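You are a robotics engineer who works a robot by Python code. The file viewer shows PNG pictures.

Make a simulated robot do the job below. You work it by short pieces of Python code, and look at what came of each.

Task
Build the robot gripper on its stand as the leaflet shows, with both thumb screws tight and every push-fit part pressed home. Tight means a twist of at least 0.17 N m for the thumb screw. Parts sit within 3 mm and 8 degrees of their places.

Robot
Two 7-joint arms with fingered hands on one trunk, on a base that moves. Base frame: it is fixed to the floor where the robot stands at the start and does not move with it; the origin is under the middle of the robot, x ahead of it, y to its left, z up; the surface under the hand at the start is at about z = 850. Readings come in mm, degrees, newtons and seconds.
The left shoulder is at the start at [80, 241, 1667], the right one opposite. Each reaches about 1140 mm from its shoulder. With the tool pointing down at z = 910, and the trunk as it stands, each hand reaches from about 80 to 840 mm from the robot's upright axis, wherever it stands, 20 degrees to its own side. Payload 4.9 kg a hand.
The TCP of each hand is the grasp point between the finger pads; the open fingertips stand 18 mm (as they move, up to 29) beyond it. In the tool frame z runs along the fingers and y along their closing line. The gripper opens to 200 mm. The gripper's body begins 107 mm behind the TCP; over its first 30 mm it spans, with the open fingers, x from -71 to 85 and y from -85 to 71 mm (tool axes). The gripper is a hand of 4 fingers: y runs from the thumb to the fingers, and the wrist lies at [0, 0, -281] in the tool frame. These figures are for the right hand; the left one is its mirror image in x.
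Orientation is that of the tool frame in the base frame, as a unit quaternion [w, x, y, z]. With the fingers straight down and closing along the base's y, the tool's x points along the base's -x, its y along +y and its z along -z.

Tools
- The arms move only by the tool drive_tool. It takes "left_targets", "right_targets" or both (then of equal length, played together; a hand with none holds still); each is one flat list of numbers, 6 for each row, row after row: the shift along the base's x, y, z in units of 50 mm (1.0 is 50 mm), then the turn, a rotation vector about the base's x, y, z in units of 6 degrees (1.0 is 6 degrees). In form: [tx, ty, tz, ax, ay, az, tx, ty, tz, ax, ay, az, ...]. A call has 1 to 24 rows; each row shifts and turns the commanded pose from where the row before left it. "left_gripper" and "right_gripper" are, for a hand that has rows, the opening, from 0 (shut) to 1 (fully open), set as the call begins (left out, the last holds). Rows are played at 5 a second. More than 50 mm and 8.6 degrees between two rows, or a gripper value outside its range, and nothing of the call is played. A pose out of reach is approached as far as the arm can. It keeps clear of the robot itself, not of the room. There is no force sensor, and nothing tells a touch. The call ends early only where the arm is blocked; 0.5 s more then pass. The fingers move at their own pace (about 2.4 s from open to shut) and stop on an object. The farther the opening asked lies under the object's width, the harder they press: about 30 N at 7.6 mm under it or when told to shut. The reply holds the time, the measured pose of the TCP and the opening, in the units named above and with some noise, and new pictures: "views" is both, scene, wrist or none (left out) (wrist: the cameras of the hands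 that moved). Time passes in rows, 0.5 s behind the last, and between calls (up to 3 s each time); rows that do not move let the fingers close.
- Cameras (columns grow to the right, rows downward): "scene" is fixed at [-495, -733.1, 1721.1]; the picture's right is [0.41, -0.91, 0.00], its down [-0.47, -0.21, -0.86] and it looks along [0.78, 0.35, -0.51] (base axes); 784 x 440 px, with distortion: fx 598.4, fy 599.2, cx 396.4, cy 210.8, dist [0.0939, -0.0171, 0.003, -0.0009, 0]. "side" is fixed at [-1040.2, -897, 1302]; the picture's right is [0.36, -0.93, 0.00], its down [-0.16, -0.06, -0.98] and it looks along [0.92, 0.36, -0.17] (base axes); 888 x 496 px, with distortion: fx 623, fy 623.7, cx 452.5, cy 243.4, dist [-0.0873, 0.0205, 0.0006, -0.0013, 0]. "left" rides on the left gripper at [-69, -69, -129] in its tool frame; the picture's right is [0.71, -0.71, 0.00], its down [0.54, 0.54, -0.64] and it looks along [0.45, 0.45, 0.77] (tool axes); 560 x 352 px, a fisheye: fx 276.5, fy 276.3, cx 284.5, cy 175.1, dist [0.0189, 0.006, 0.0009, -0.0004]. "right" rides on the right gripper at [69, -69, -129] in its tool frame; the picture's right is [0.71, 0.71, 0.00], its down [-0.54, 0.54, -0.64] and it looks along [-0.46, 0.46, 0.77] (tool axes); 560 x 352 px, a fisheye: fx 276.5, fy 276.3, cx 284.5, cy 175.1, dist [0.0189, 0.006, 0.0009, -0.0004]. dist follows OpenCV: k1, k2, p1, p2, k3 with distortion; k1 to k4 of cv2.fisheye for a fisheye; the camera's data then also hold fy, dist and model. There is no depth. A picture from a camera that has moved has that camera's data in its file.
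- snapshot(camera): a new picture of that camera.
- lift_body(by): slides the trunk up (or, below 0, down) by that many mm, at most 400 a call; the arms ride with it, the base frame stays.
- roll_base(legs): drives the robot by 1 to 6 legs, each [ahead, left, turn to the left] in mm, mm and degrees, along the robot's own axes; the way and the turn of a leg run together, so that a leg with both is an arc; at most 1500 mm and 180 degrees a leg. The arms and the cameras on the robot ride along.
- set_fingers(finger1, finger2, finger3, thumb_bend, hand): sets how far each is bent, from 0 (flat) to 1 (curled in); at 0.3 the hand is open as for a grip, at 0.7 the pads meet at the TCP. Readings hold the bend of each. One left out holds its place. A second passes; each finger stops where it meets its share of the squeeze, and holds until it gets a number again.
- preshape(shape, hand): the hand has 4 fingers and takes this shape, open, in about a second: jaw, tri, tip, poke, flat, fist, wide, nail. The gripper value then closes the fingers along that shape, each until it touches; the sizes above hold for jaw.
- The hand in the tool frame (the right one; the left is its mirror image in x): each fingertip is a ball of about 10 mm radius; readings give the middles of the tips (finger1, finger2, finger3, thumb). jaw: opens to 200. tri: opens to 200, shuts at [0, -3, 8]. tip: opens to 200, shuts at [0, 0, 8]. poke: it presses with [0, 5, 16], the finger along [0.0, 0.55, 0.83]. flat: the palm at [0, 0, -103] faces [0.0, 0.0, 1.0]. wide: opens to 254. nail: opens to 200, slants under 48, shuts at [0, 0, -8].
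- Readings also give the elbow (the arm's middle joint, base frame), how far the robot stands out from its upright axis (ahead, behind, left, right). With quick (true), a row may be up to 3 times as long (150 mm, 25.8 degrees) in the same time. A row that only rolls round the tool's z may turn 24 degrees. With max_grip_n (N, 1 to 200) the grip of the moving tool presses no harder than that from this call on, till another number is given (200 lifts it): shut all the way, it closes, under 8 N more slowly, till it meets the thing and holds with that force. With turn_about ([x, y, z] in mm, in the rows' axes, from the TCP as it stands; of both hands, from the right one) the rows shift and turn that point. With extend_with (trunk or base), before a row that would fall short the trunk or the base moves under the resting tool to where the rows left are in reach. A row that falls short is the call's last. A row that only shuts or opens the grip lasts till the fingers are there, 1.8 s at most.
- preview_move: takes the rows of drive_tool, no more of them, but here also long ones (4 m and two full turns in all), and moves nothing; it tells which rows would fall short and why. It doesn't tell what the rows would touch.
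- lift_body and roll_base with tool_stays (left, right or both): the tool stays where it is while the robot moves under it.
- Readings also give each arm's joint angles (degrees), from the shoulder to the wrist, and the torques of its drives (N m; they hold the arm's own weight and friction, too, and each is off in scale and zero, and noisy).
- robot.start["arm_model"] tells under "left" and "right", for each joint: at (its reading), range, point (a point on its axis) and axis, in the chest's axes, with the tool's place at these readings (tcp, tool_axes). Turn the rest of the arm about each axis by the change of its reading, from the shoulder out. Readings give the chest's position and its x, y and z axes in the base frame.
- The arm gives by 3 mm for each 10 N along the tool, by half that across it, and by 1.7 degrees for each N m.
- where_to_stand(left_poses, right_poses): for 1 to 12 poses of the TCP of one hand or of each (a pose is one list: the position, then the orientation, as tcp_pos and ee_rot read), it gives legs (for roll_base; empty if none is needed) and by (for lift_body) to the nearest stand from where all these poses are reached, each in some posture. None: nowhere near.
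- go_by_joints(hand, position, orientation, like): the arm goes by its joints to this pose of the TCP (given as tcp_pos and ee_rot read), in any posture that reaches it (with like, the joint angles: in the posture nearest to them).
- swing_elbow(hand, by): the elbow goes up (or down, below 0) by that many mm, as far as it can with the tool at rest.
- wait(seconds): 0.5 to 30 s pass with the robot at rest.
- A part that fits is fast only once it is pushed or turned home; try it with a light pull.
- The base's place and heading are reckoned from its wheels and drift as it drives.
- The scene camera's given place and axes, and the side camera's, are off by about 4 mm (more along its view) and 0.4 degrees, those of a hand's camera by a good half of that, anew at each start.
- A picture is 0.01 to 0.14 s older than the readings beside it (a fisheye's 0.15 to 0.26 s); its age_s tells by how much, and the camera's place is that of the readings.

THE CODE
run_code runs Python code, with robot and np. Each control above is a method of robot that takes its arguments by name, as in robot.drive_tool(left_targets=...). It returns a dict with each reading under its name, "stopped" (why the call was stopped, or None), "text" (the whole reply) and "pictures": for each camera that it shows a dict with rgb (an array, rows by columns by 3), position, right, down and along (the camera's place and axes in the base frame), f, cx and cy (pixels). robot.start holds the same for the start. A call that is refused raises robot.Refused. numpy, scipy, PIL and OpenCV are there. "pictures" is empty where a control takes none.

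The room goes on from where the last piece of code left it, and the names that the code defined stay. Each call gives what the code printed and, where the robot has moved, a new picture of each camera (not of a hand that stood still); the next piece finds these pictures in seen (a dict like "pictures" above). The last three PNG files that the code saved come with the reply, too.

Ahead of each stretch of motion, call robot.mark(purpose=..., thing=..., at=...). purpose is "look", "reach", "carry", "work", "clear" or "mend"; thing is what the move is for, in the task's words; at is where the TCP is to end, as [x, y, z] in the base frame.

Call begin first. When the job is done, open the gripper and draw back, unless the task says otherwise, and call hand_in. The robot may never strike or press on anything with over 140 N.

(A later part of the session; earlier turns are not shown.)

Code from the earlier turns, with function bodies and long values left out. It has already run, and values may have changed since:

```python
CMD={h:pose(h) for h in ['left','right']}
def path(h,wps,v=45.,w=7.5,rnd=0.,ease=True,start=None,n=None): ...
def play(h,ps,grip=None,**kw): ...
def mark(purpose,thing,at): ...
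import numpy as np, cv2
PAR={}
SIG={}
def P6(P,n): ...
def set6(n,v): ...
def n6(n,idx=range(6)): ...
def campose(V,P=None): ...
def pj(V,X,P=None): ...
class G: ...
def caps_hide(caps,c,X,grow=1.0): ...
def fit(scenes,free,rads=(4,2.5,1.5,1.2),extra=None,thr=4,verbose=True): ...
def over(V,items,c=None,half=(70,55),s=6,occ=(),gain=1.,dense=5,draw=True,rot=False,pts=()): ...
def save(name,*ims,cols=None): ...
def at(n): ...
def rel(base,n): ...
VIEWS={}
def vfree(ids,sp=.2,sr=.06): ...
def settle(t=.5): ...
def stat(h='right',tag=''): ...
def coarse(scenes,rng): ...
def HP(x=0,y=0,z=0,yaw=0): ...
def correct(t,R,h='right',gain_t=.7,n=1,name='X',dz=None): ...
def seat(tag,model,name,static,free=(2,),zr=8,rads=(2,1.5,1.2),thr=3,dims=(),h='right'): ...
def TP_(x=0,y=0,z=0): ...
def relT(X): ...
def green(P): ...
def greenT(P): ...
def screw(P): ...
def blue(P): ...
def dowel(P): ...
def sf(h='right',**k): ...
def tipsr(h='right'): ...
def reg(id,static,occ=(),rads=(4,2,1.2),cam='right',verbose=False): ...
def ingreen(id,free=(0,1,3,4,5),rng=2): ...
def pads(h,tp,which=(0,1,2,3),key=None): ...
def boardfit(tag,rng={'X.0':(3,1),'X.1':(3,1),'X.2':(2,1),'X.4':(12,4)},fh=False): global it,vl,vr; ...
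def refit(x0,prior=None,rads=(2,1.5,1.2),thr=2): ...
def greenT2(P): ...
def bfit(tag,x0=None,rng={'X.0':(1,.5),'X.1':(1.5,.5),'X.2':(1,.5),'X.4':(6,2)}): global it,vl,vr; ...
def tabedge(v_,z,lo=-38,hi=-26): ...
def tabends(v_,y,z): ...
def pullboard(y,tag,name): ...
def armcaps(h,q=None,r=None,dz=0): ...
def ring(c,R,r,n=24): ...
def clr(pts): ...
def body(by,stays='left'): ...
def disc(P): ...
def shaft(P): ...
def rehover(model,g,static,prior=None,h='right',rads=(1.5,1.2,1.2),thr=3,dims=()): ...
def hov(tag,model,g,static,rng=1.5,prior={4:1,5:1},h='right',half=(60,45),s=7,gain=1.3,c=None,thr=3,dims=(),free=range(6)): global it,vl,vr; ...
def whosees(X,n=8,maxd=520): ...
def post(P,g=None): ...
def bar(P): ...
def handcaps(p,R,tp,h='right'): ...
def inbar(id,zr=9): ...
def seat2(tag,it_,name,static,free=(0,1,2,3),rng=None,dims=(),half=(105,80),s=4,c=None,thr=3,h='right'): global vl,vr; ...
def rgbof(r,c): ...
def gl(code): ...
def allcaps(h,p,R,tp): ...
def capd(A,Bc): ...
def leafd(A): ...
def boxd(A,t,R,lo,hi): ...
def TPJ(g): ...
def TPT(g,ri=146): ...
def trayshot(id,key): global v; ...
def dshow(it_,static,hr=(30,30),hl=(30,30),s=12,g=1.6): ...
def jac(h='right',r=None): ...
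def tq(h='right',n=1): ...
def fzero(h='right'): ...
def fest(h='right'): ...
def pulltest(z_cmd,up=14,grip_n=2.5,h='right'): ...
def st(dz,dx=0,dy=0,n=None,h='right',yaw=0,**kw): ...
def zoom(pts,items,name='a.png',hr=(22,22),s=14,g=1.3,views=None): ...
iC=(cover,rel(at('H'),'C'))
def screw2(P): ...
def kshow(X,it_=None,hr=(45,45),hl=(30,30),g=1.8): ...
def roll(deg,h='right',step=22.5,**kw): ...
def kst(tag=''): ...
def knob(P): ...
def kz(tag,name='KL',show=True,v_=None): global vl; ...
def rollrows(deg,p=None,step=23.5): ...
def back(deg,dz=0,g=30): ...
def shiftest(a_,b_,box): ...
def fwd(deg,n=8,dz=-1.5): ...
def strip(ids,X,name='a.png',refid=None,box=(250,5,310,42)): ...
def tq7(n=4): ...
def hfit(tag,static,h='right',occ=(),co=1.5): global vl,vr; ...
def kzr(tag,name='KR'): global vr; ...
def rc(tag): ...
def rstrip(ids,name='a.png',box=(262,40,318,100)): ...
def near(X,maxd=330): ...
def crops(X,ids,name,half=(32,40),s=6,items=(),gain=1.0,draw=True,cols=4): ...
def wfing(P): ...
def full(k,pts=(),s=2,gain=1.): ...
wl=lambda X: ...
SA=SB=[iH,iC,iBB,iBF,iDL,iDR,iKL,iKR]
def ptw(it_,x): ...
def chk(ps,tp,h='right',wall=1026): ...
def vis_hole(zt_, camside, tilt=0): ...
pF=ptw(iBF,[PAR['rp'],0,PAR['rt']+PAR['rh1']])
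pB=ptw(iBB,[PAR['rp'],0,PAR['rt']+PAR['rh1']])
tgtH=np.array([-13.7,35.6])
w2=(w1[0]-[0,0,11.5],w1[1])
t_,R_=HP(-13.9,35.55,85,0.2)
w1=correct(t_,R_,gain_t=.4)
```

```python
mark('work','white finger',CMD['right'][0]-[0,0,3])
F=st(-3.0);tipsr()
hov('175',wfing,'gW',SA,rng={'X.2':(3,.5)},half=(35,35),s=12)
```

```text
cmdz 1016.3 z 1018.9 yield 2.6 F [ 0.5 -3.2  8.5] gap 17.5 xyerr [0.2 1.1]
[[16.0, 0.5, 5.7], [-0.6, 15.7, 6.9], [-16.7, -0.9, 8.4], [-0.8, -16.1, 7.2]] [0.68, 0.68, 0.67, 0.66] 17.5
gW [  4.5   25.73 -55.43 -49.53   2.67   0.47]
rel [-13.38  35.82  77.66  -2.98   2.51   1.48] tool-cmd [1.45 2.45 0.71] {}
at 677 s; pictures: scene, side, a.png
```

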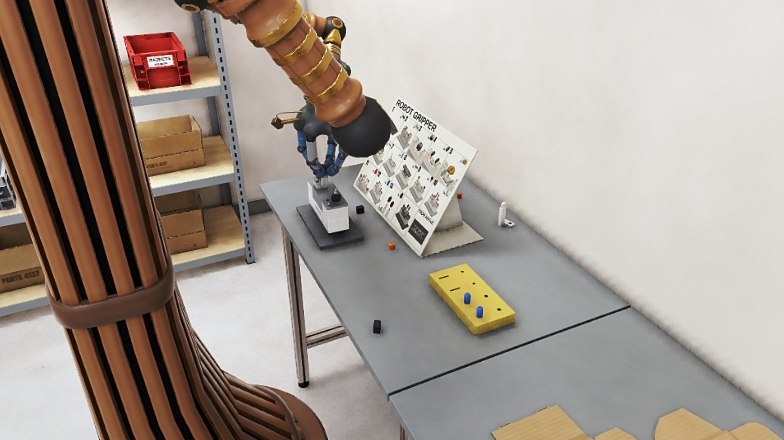

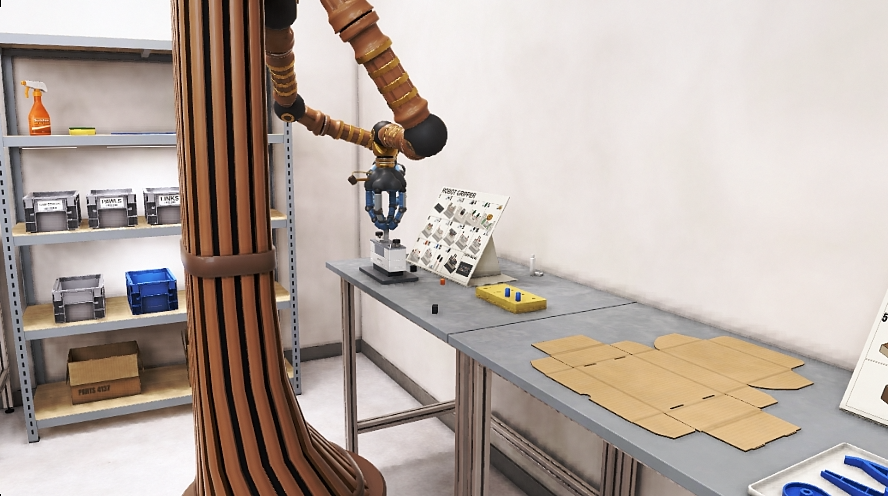

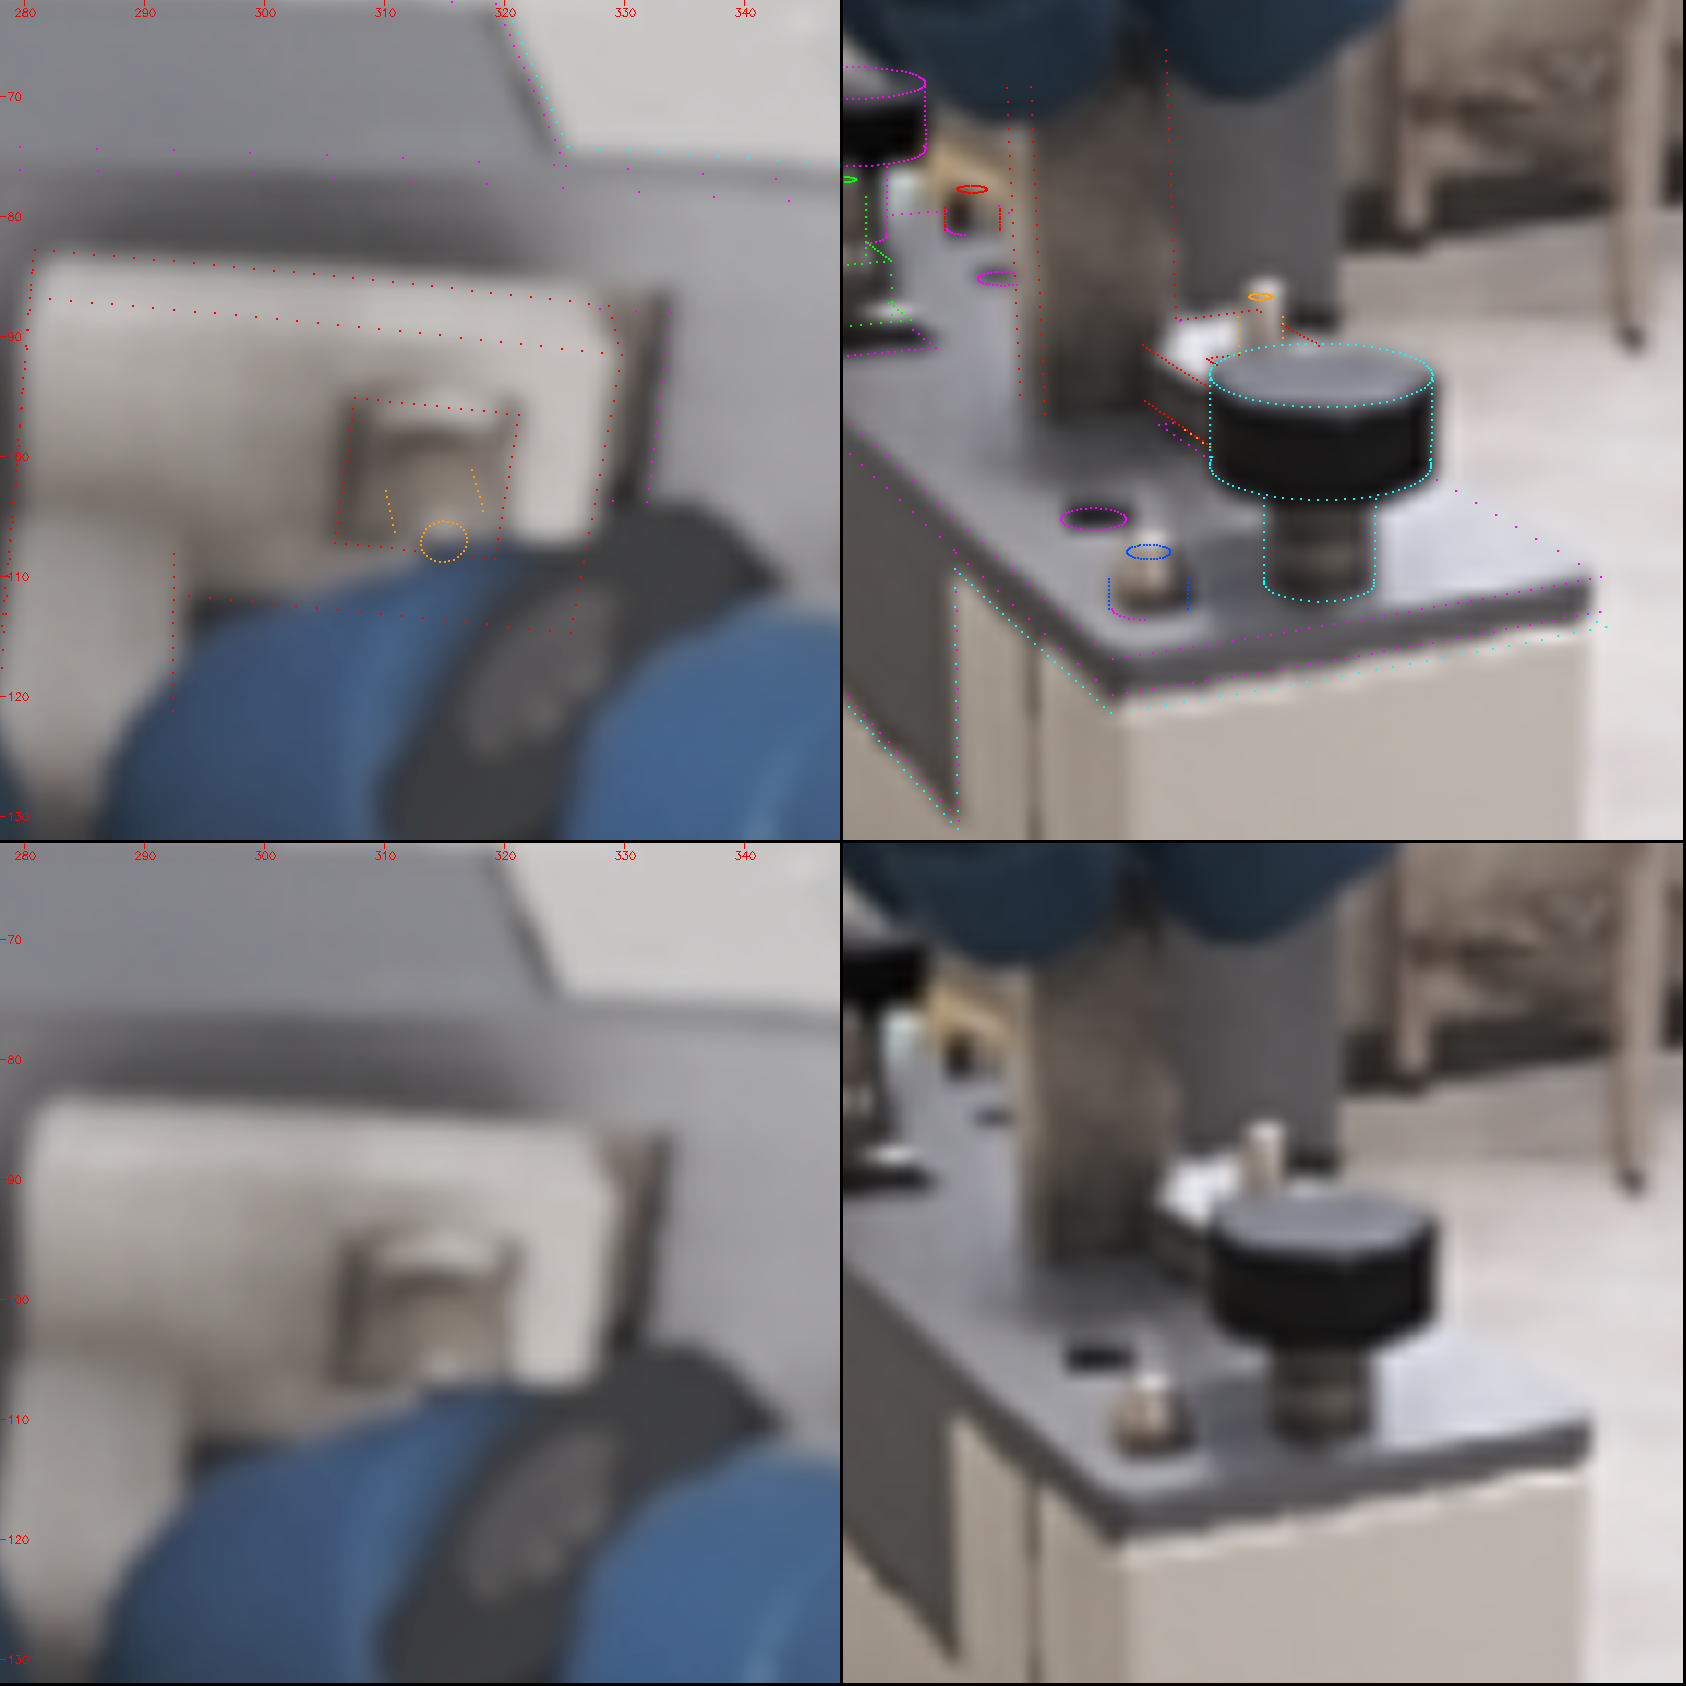

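```python
st(3.5)
c_=[k for d,k in near([pF],260) if k[0]=='R' and 100<=int(k[1:].rstrip('b'))<=167];print([(d,k) for d,k in near([pF],260) if k in c_])
c2=[k for d,k in near([pB],260) if k[0]=='R' and 100<=int(k[1:].rstrip('b'))<=167]
def vis(k,X): 
    v_=VIEWS[k];return not caps_hide(v_['caps'],campose(v_)[0],np.array(X)).any()
cF=[k for k in c_ if vis(k,[pF,pF+[0,0,17]])];cB=[k for k in c2 if vis(k,[pB,pB+[0,0,17]])];print(cF,cB)
crops([pF+[0,0,6]],cF[:8],'a.png',half=(25,25),s=9,gain=1.4);crops([pB+[0,0,6]],cB[:8],'b.png',half=(25,25),s=9,gain=1.4)
```

```text
cmdz 1019.8 z 1020.6 yield 0.8 F [-0.4 -2.   2.9] gap 17.6 xyerr [-0.3  3.5]
[(125, 'R101'), (130, 'R100'), (135, 'R137'), (138, 'R136'), (141, 'R135'), (142, 'R109'), (143, 'R108'), (146, 'R117'), (147, 'R106'), (147, 'R107'), (149, 'R116'), (150, 'R134'), (153, 'R119'), (155, 'R102'), (156, 'R121'), (158, 'R145'), (159, 'R118'), (160, 'R115'), (160, 'R120'), (161, 'R124'), (163, 'R110'), (163, 'R126'), (164, 'R156'), (165, 'R133'), (170, 'R123'), (170, 'R125'), (172, 'R132'), (174, 'R131'), (182, 'R162'), (193, 'R160'), (195, 'R161'), (198, 'R138'), (203, 'R142'), (206, 'R154'), (207, 'R144'), (214, 'R157'), (217, 'R143'), (225, 'R159'), (260, 'R167')]
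['R101', 'R100', 'R137', 'R136', 'R135', 'R109', 'R108', 'R117', 'R106', 'R107', 'R116', 'R134', 'R119', 'R102', 'R121', 'R145', 'R118', 'R115', 'R120', 'R124', 'R110', 'R126', 'R156', 'R133', 'R123', 'R125', 'R132', 'R131', 'R162', 'R160', 'R161', 'R138', 'R157', 'R159'] ['R163', 'R165', 'R164', 'R166', 'R162', 'R101', 'R156', 'R100', 'R160', 'R137', 'R161', 'R136', 'R135', 'R109', 'R108', 'R134', 'R106', 'R159', 'R107', 'R133', 'R110', 'R127', 'R132', 'R131', 'R142', 'R138']
at 678 s; pictures: scene, side, a.png, b.png
```

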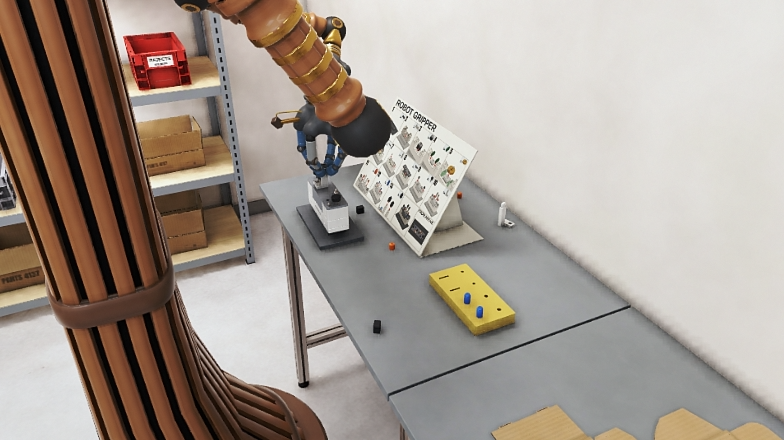

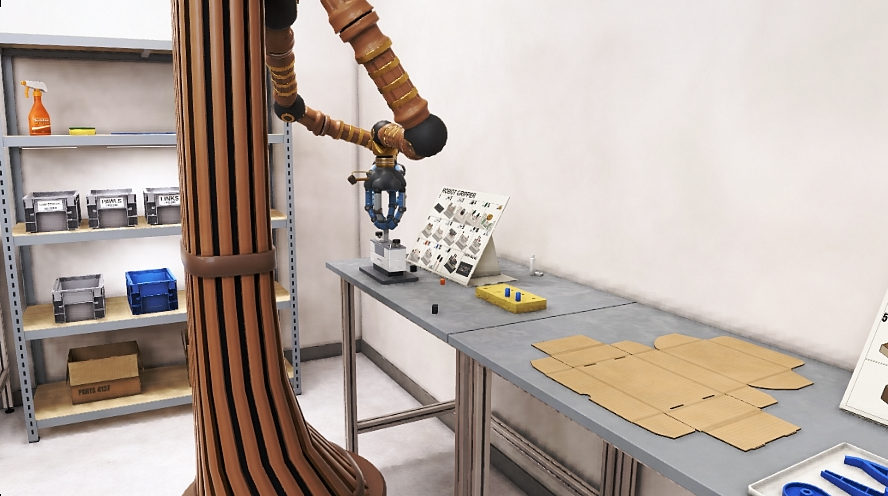

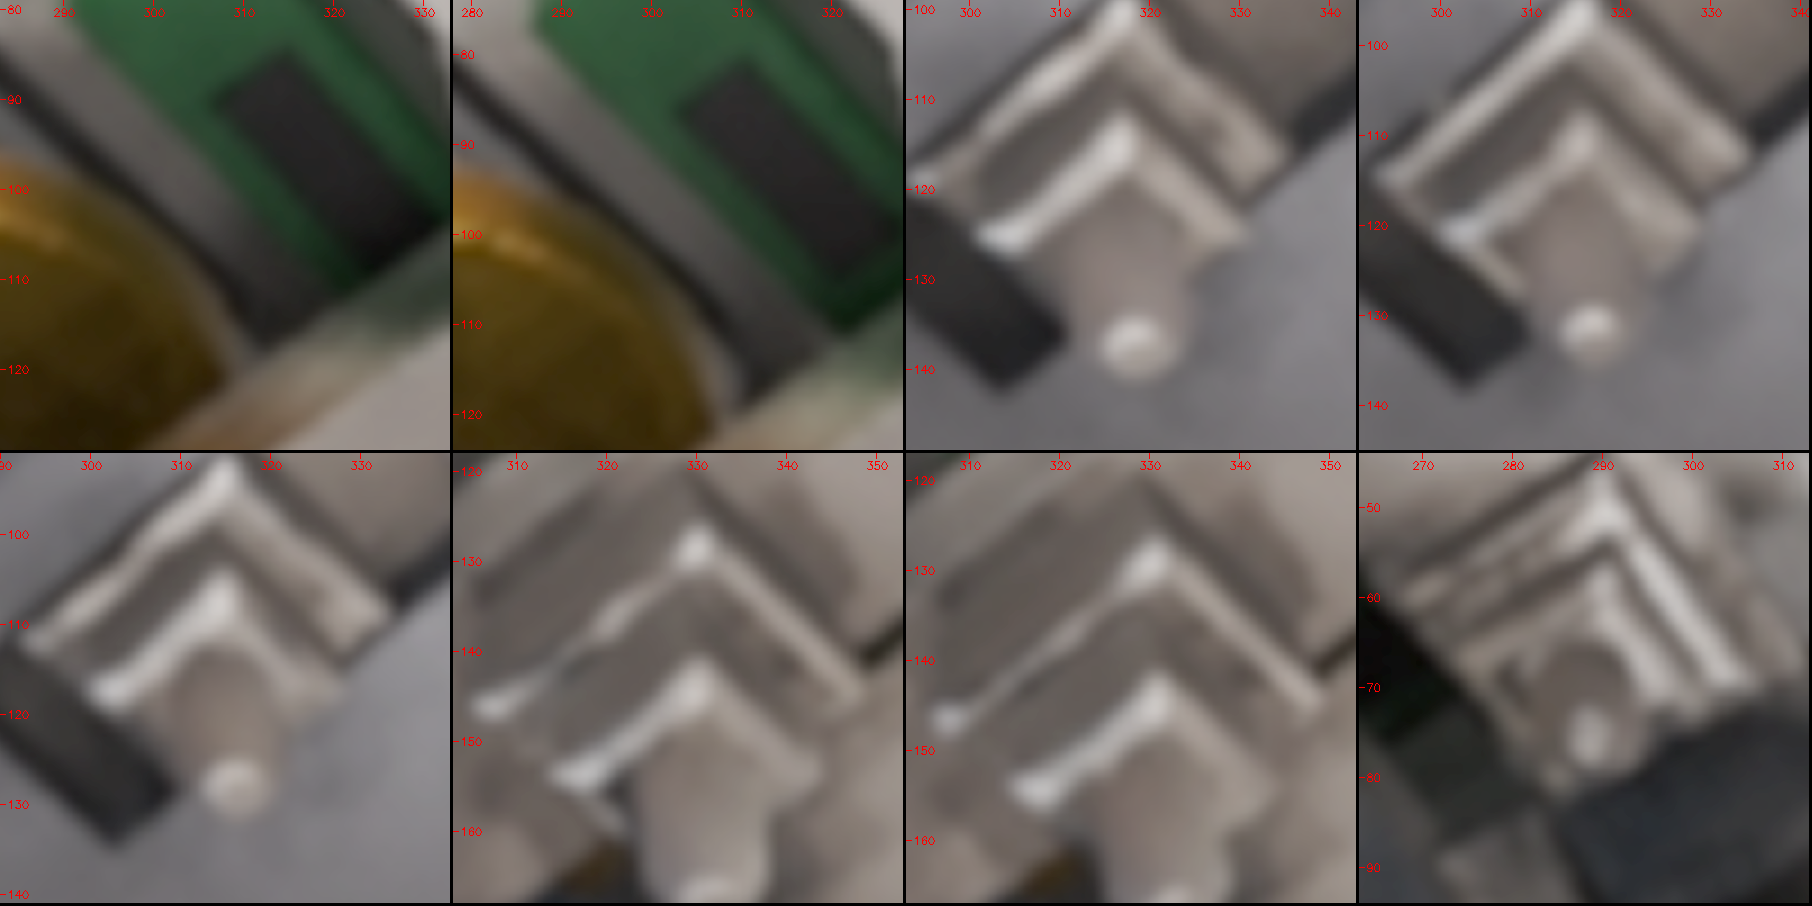

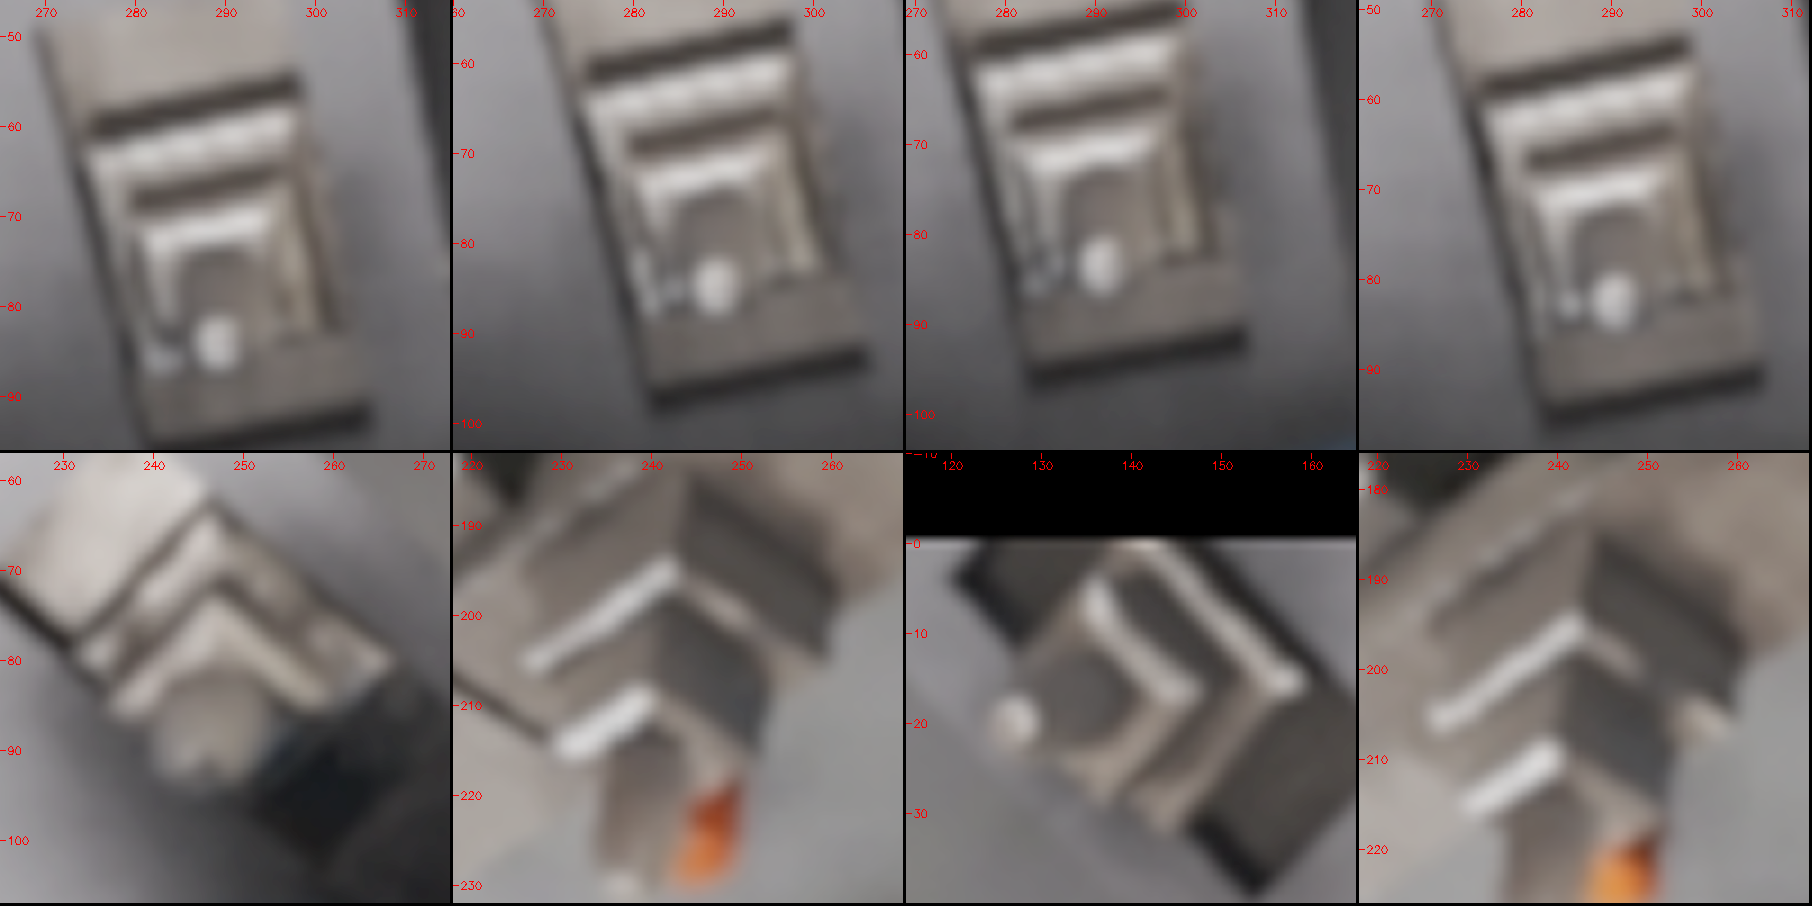

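```python
PAR.update(pz1=75.5,pz2=83.2,pz3=94.,pa1=8.,pb1=6.2,pa2=4.8,pch=1.,pr=2.9,pr2=1.6,pzc=2.)
def post2(P):   # origin: on the post's axis at housing z=0, axes of the housing
    g=G();z1,z2,z3,a,c=P['pz1'],P['pz2'],P['pz3'],P['pa2'],P['pch']
    g.solid(-P['pb1'],P['pb1'],-P['pa1'],P['pa1'],67.4,z1);g.rect(-P['pb1'],P['pb1'],-P['pa1'],P['pa1'],z1,4,.15)
    g.solid(-a,a,-a,a,z1,z2-c);g.rect(-a,a,-a,a,z1+.01,3,.2);g.rect(-a,a,-a,a,z2-c,3,.2)
    for x in(-a,a):
        for y in(-a,a): g.line((x,y,z1),(x,y,z2-c),2,.3)
    g.cylinder(0,0,z2,z3-P['pzc'],P['pr'],8,False,True,3);g.circ(0,0,z3,P['pr2'],6);return g
set6('PF',[-13.5,35.6,0,0,0,0]);set6('PB',[13.9,-36.8,0,0,0,0]);iPF=(post2,rel(at('H'),'PF'));iPB=(post2,rel(at('H'),'PB'))
def vcopy(k): return VIEWS[k]
idsF=['R137','R136','R135','R109','R108','R134'];idsB=['R163','R164','R101','R100','R156']
for k in idsF: coarse([(VIEWS[k],[iPF])],{'v_%s.0'%k:(2.5,.25),'v_%s.1'%k:(2.5,.25)})
for k in idsB: coarse([(VIEWS[k],[iPB])],{'v_%s.0'%k:(2.5,.25),'v_%s.1'%k:(2.5,.25)})
sc_=[(VIEWS[k],[iPF]) for k in idsF]+[(VIEWS[k],[iPB]) for k in idsB]
dd=['pz2','pz3','pa1','pb1','pa2','pr','pr2']
fit(sc_,vfree(idsF+idsB,3,.1)+dd,rads=(1.5,1.2,1.0),verbose=False);print({d:round(PAR[d],2) for d in dd})
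crops([pF+[0,0,6]],idsF,'a.png',half=(25,25),s=10,gain=1.4,items=[iPF],cols=3);crops([pB+[0,0,6]],idsB+['L167'],'b.png',half=(25,25),s=10,gain=1.4,items=[iPB,iC],cols=3)
```

```text
{'pz2': 84.42, 'pz3': 93.7, 'pa1': 7.91, 'pb1': 6.77, 'pa2': 4.92, 'pr': 3.1, 'pr2': 1.51}
at 678 s; pictures: a.png, b.png
```

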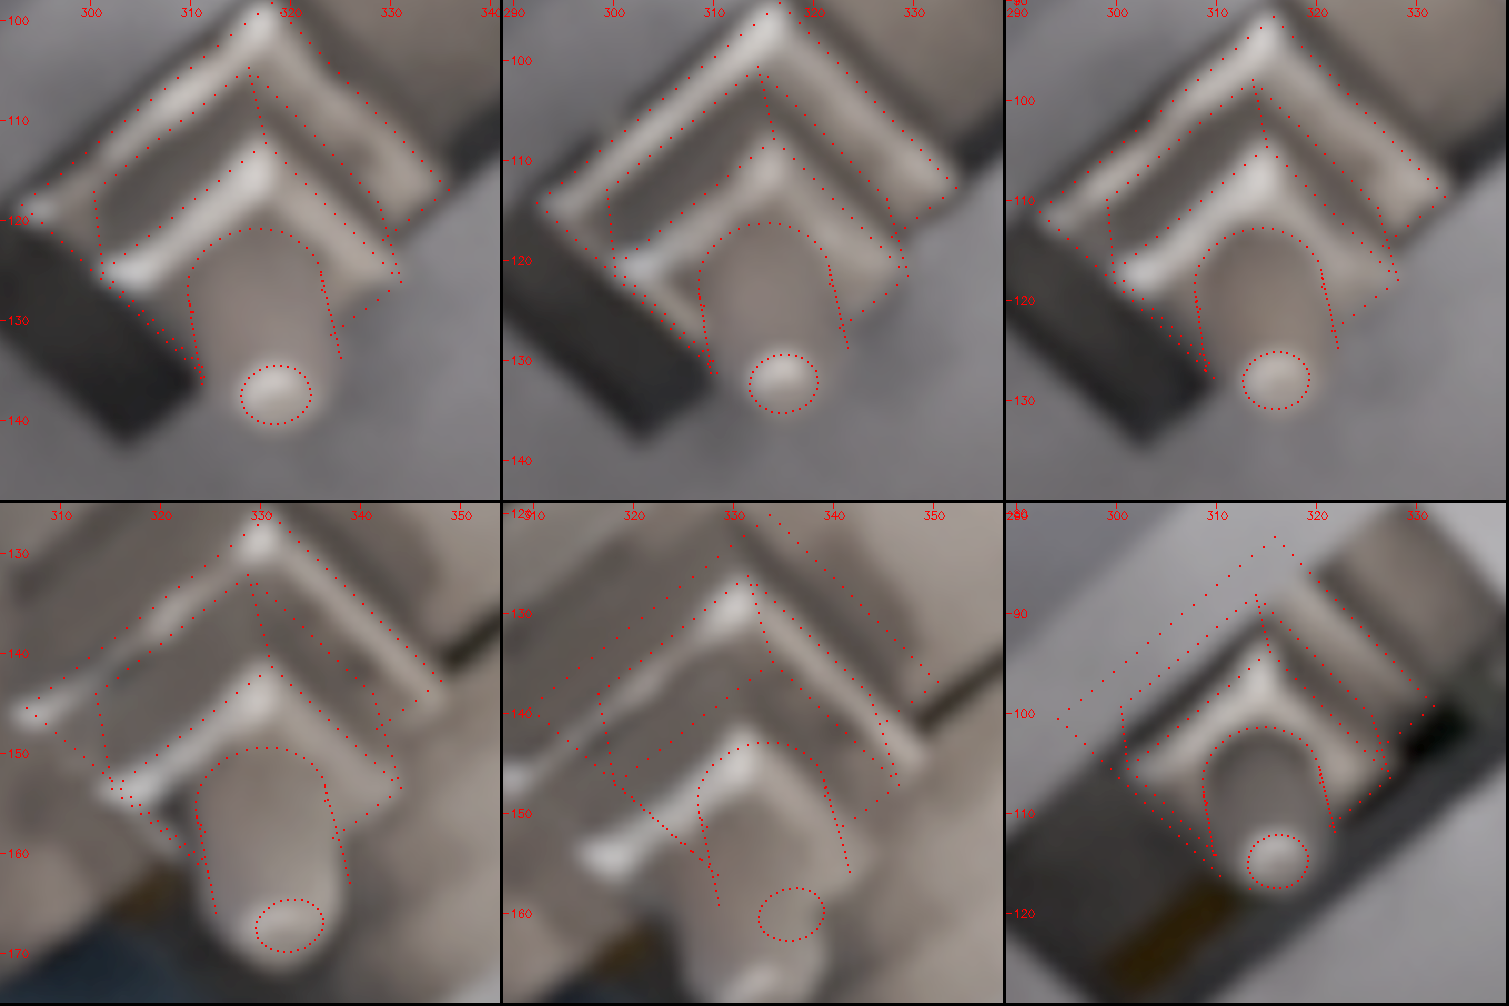

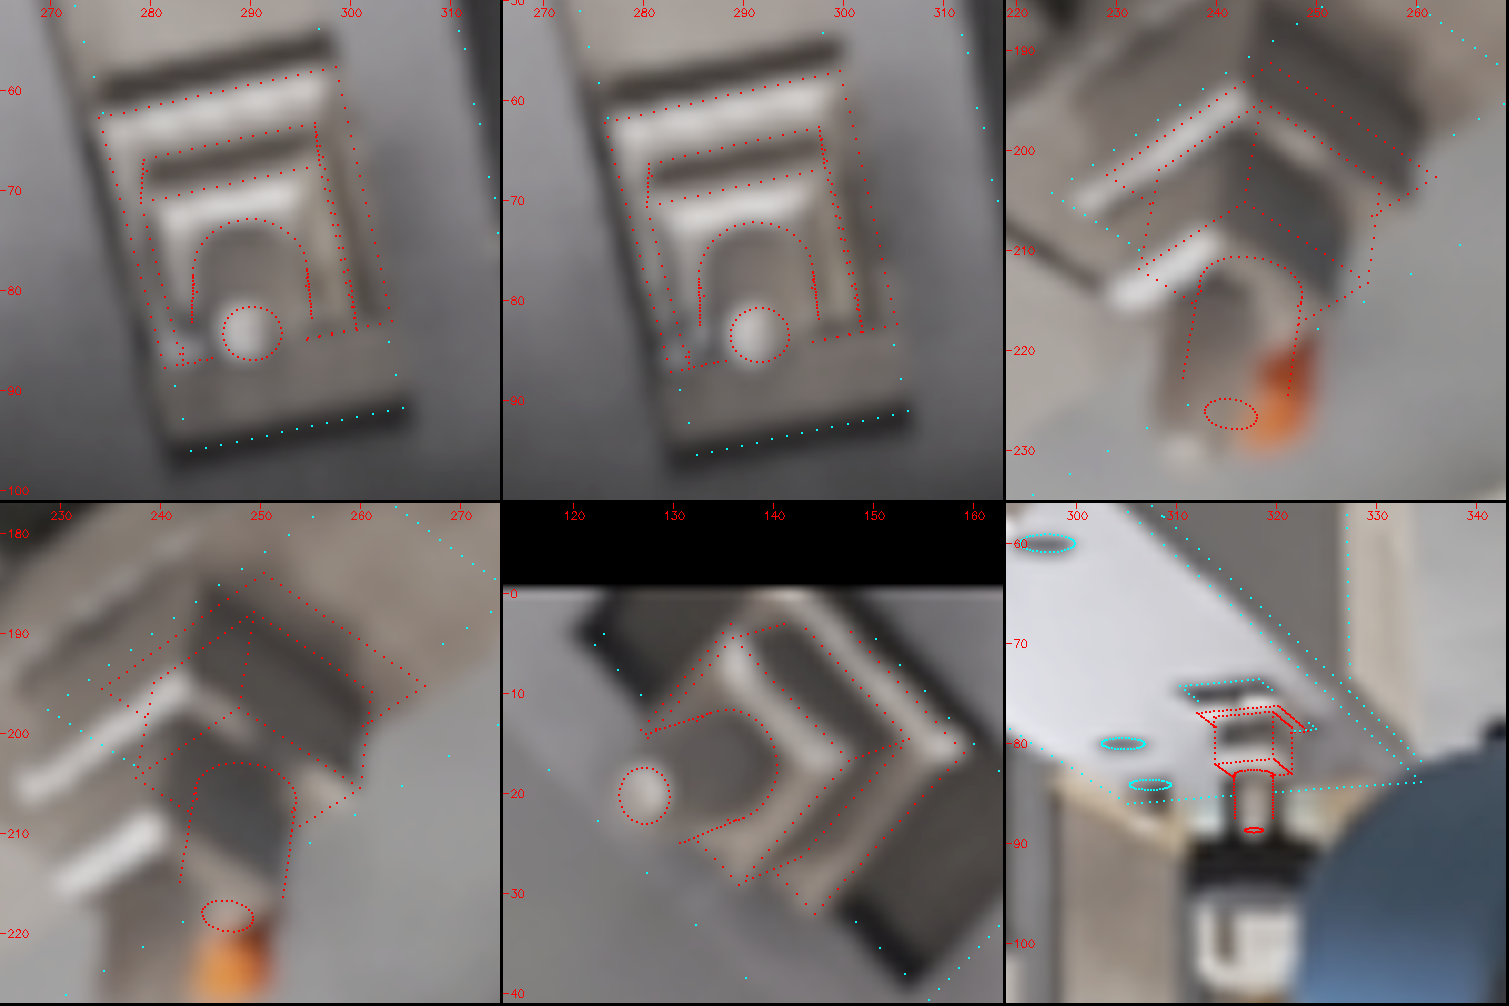

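```python
Xk=P6(PAR,'X').copy()
set6('X1',[-12.31,35.25,98.99,0.5,-0.3,0.3]);i1=(wfing,rel(at('H'),'X1'))
v1,v2=VIEWS['R171'],VIEWS['L171']
for i in(4,5): SIG['X1.%d'%i]=(0,1.)
fit([(v1,[i1]),(v2,[i1])],n6('X1')+['wt'],rads=(1.5,1.2),thr=3,verbose=False);print(P6(PAR,'X1'),PAR['wt'])
o=[]
for k,it_ in[('L171',[i1,iPF,iPB]),('L174',[iPF,iC]),('L167',[iPF,iPB])]:
    v_=VIEWS[k];c_=pj(v_,(pF+[0,-5,14])[None])[0] if k!='L167' else pj(v_,(pB+[0,0,6])[None])[0]
    o+=[over(v_,it_,c=c_,half=(20,22),s=15,rot=True,gain=1.3),over(v_,it_,c=c_,half=(20,22),s=15,rot=True,draw=False,gain=1.3)]
save('a.png',*o[0::2],*o[1::2],cols=3)
```

```text
[-12.34  35.29  99.35   0.83   0.11   0.24] 6.833317664993895
at 678 s; pictures: a.png
```

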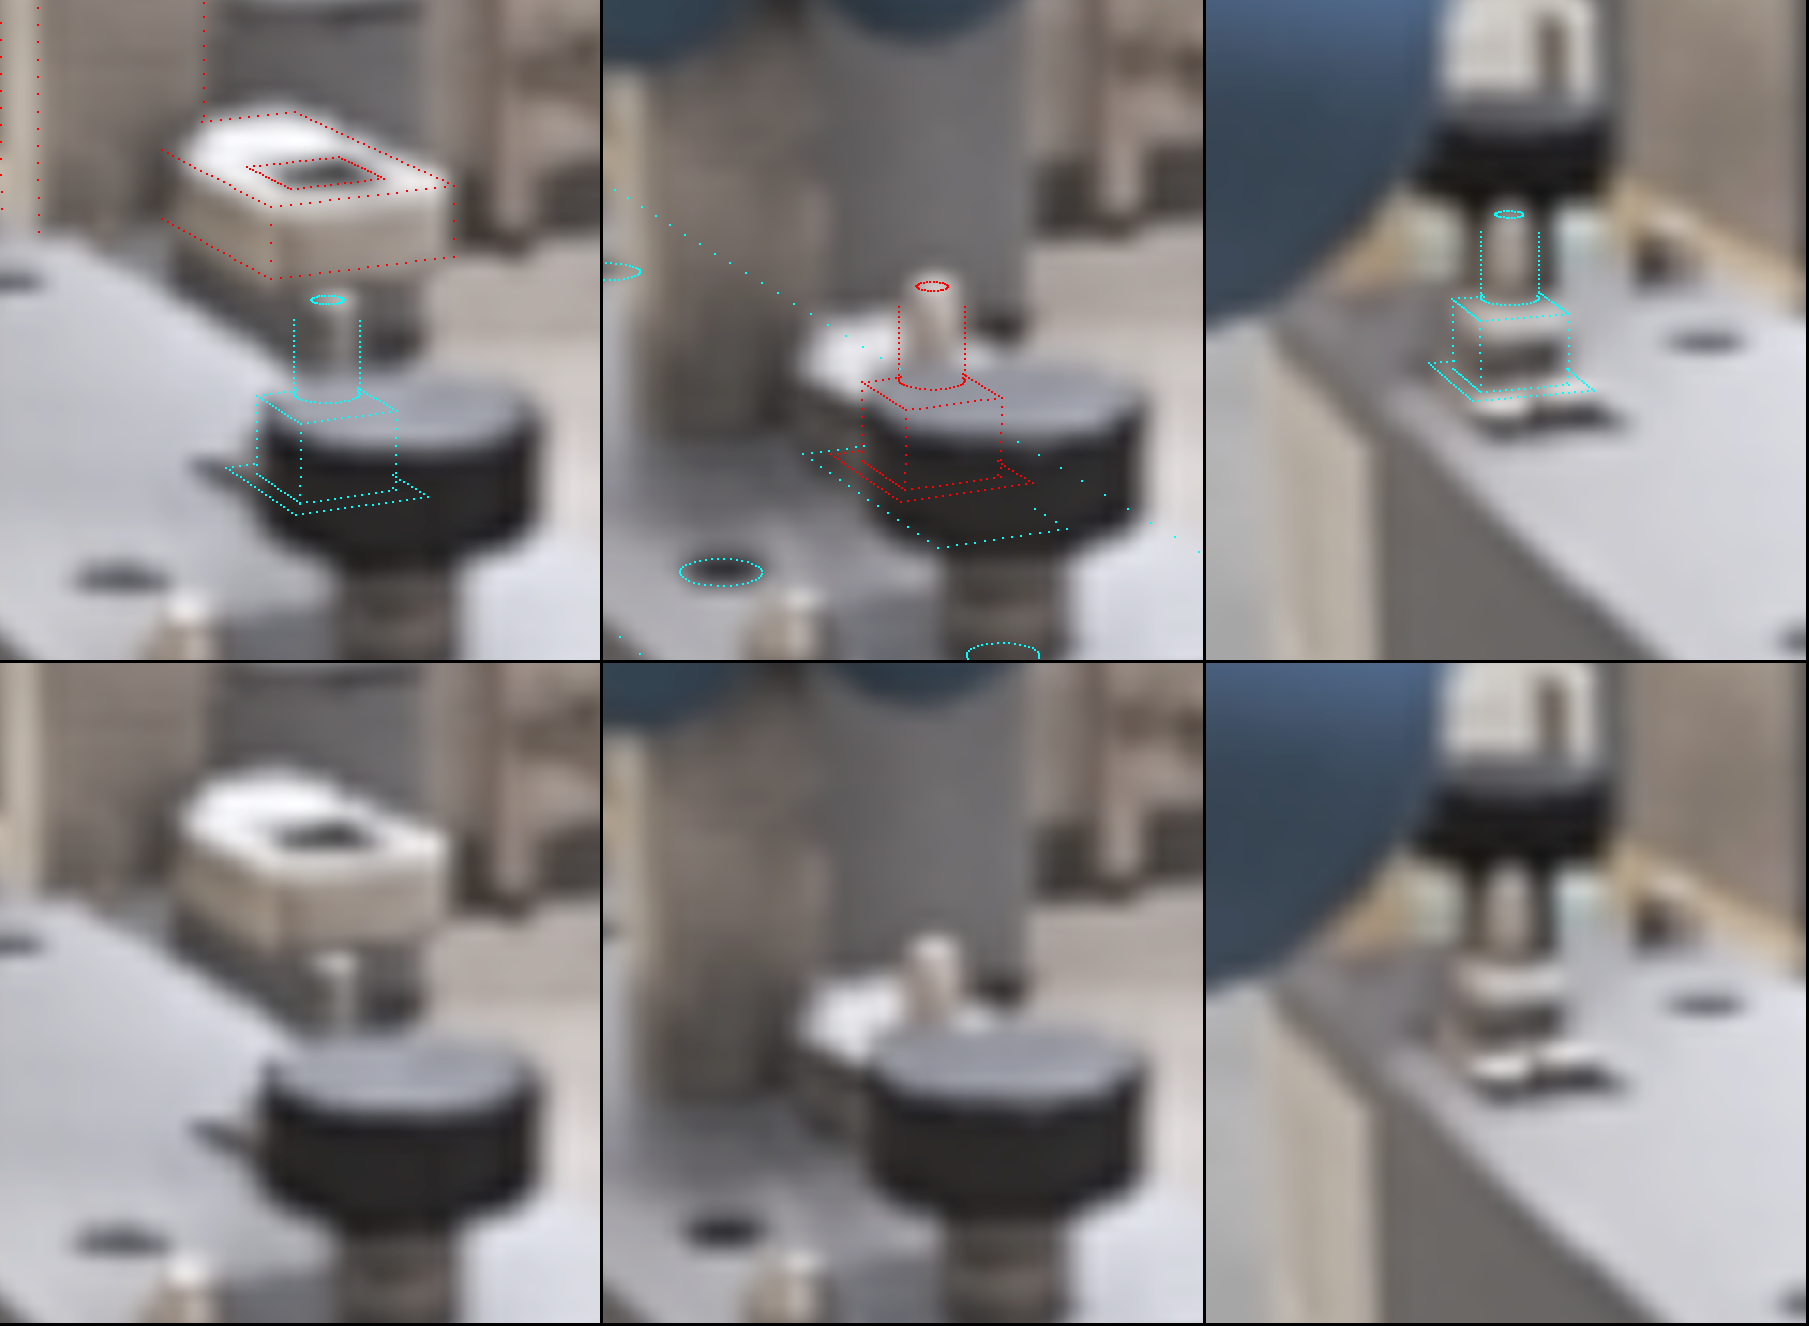

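```python
PAR['wt']=7.2;PAR['pz1']=75.;PAR['pz2']=83.8
st(0,-.5,1.3,n=2,grip=0,max_grip_n=15,yaw=1.0);tipsr()
hov('176',wfing,'gW',SA,rng={'X.2':(3,.5)},half=(35,35),s=12)
```

```text
cmdz 1019.8 z 1019.8 yield 0.0 F [ 0.1 -2.5  5.6] gap 17.2 xyerr [0.5 3.3]
[[15.5, 1.0, 7.2], [0.5, 15.8, 7.8], [-16.9, -0.6, 7.4], [-0.8, -16.1, 7.2]] [0.68, 0.68, 0.68, 0.66] 17.2
gW [  4.59  24.58 -56.85 -48.29   1.68  -0.06]
rel [-13.92  36.19  77.51  -1.25   2.17   0.6 ] tool-cmd [ 0.89  2.41 -1.56] {}
at 678 s; pictures: scene, side, a.png
```

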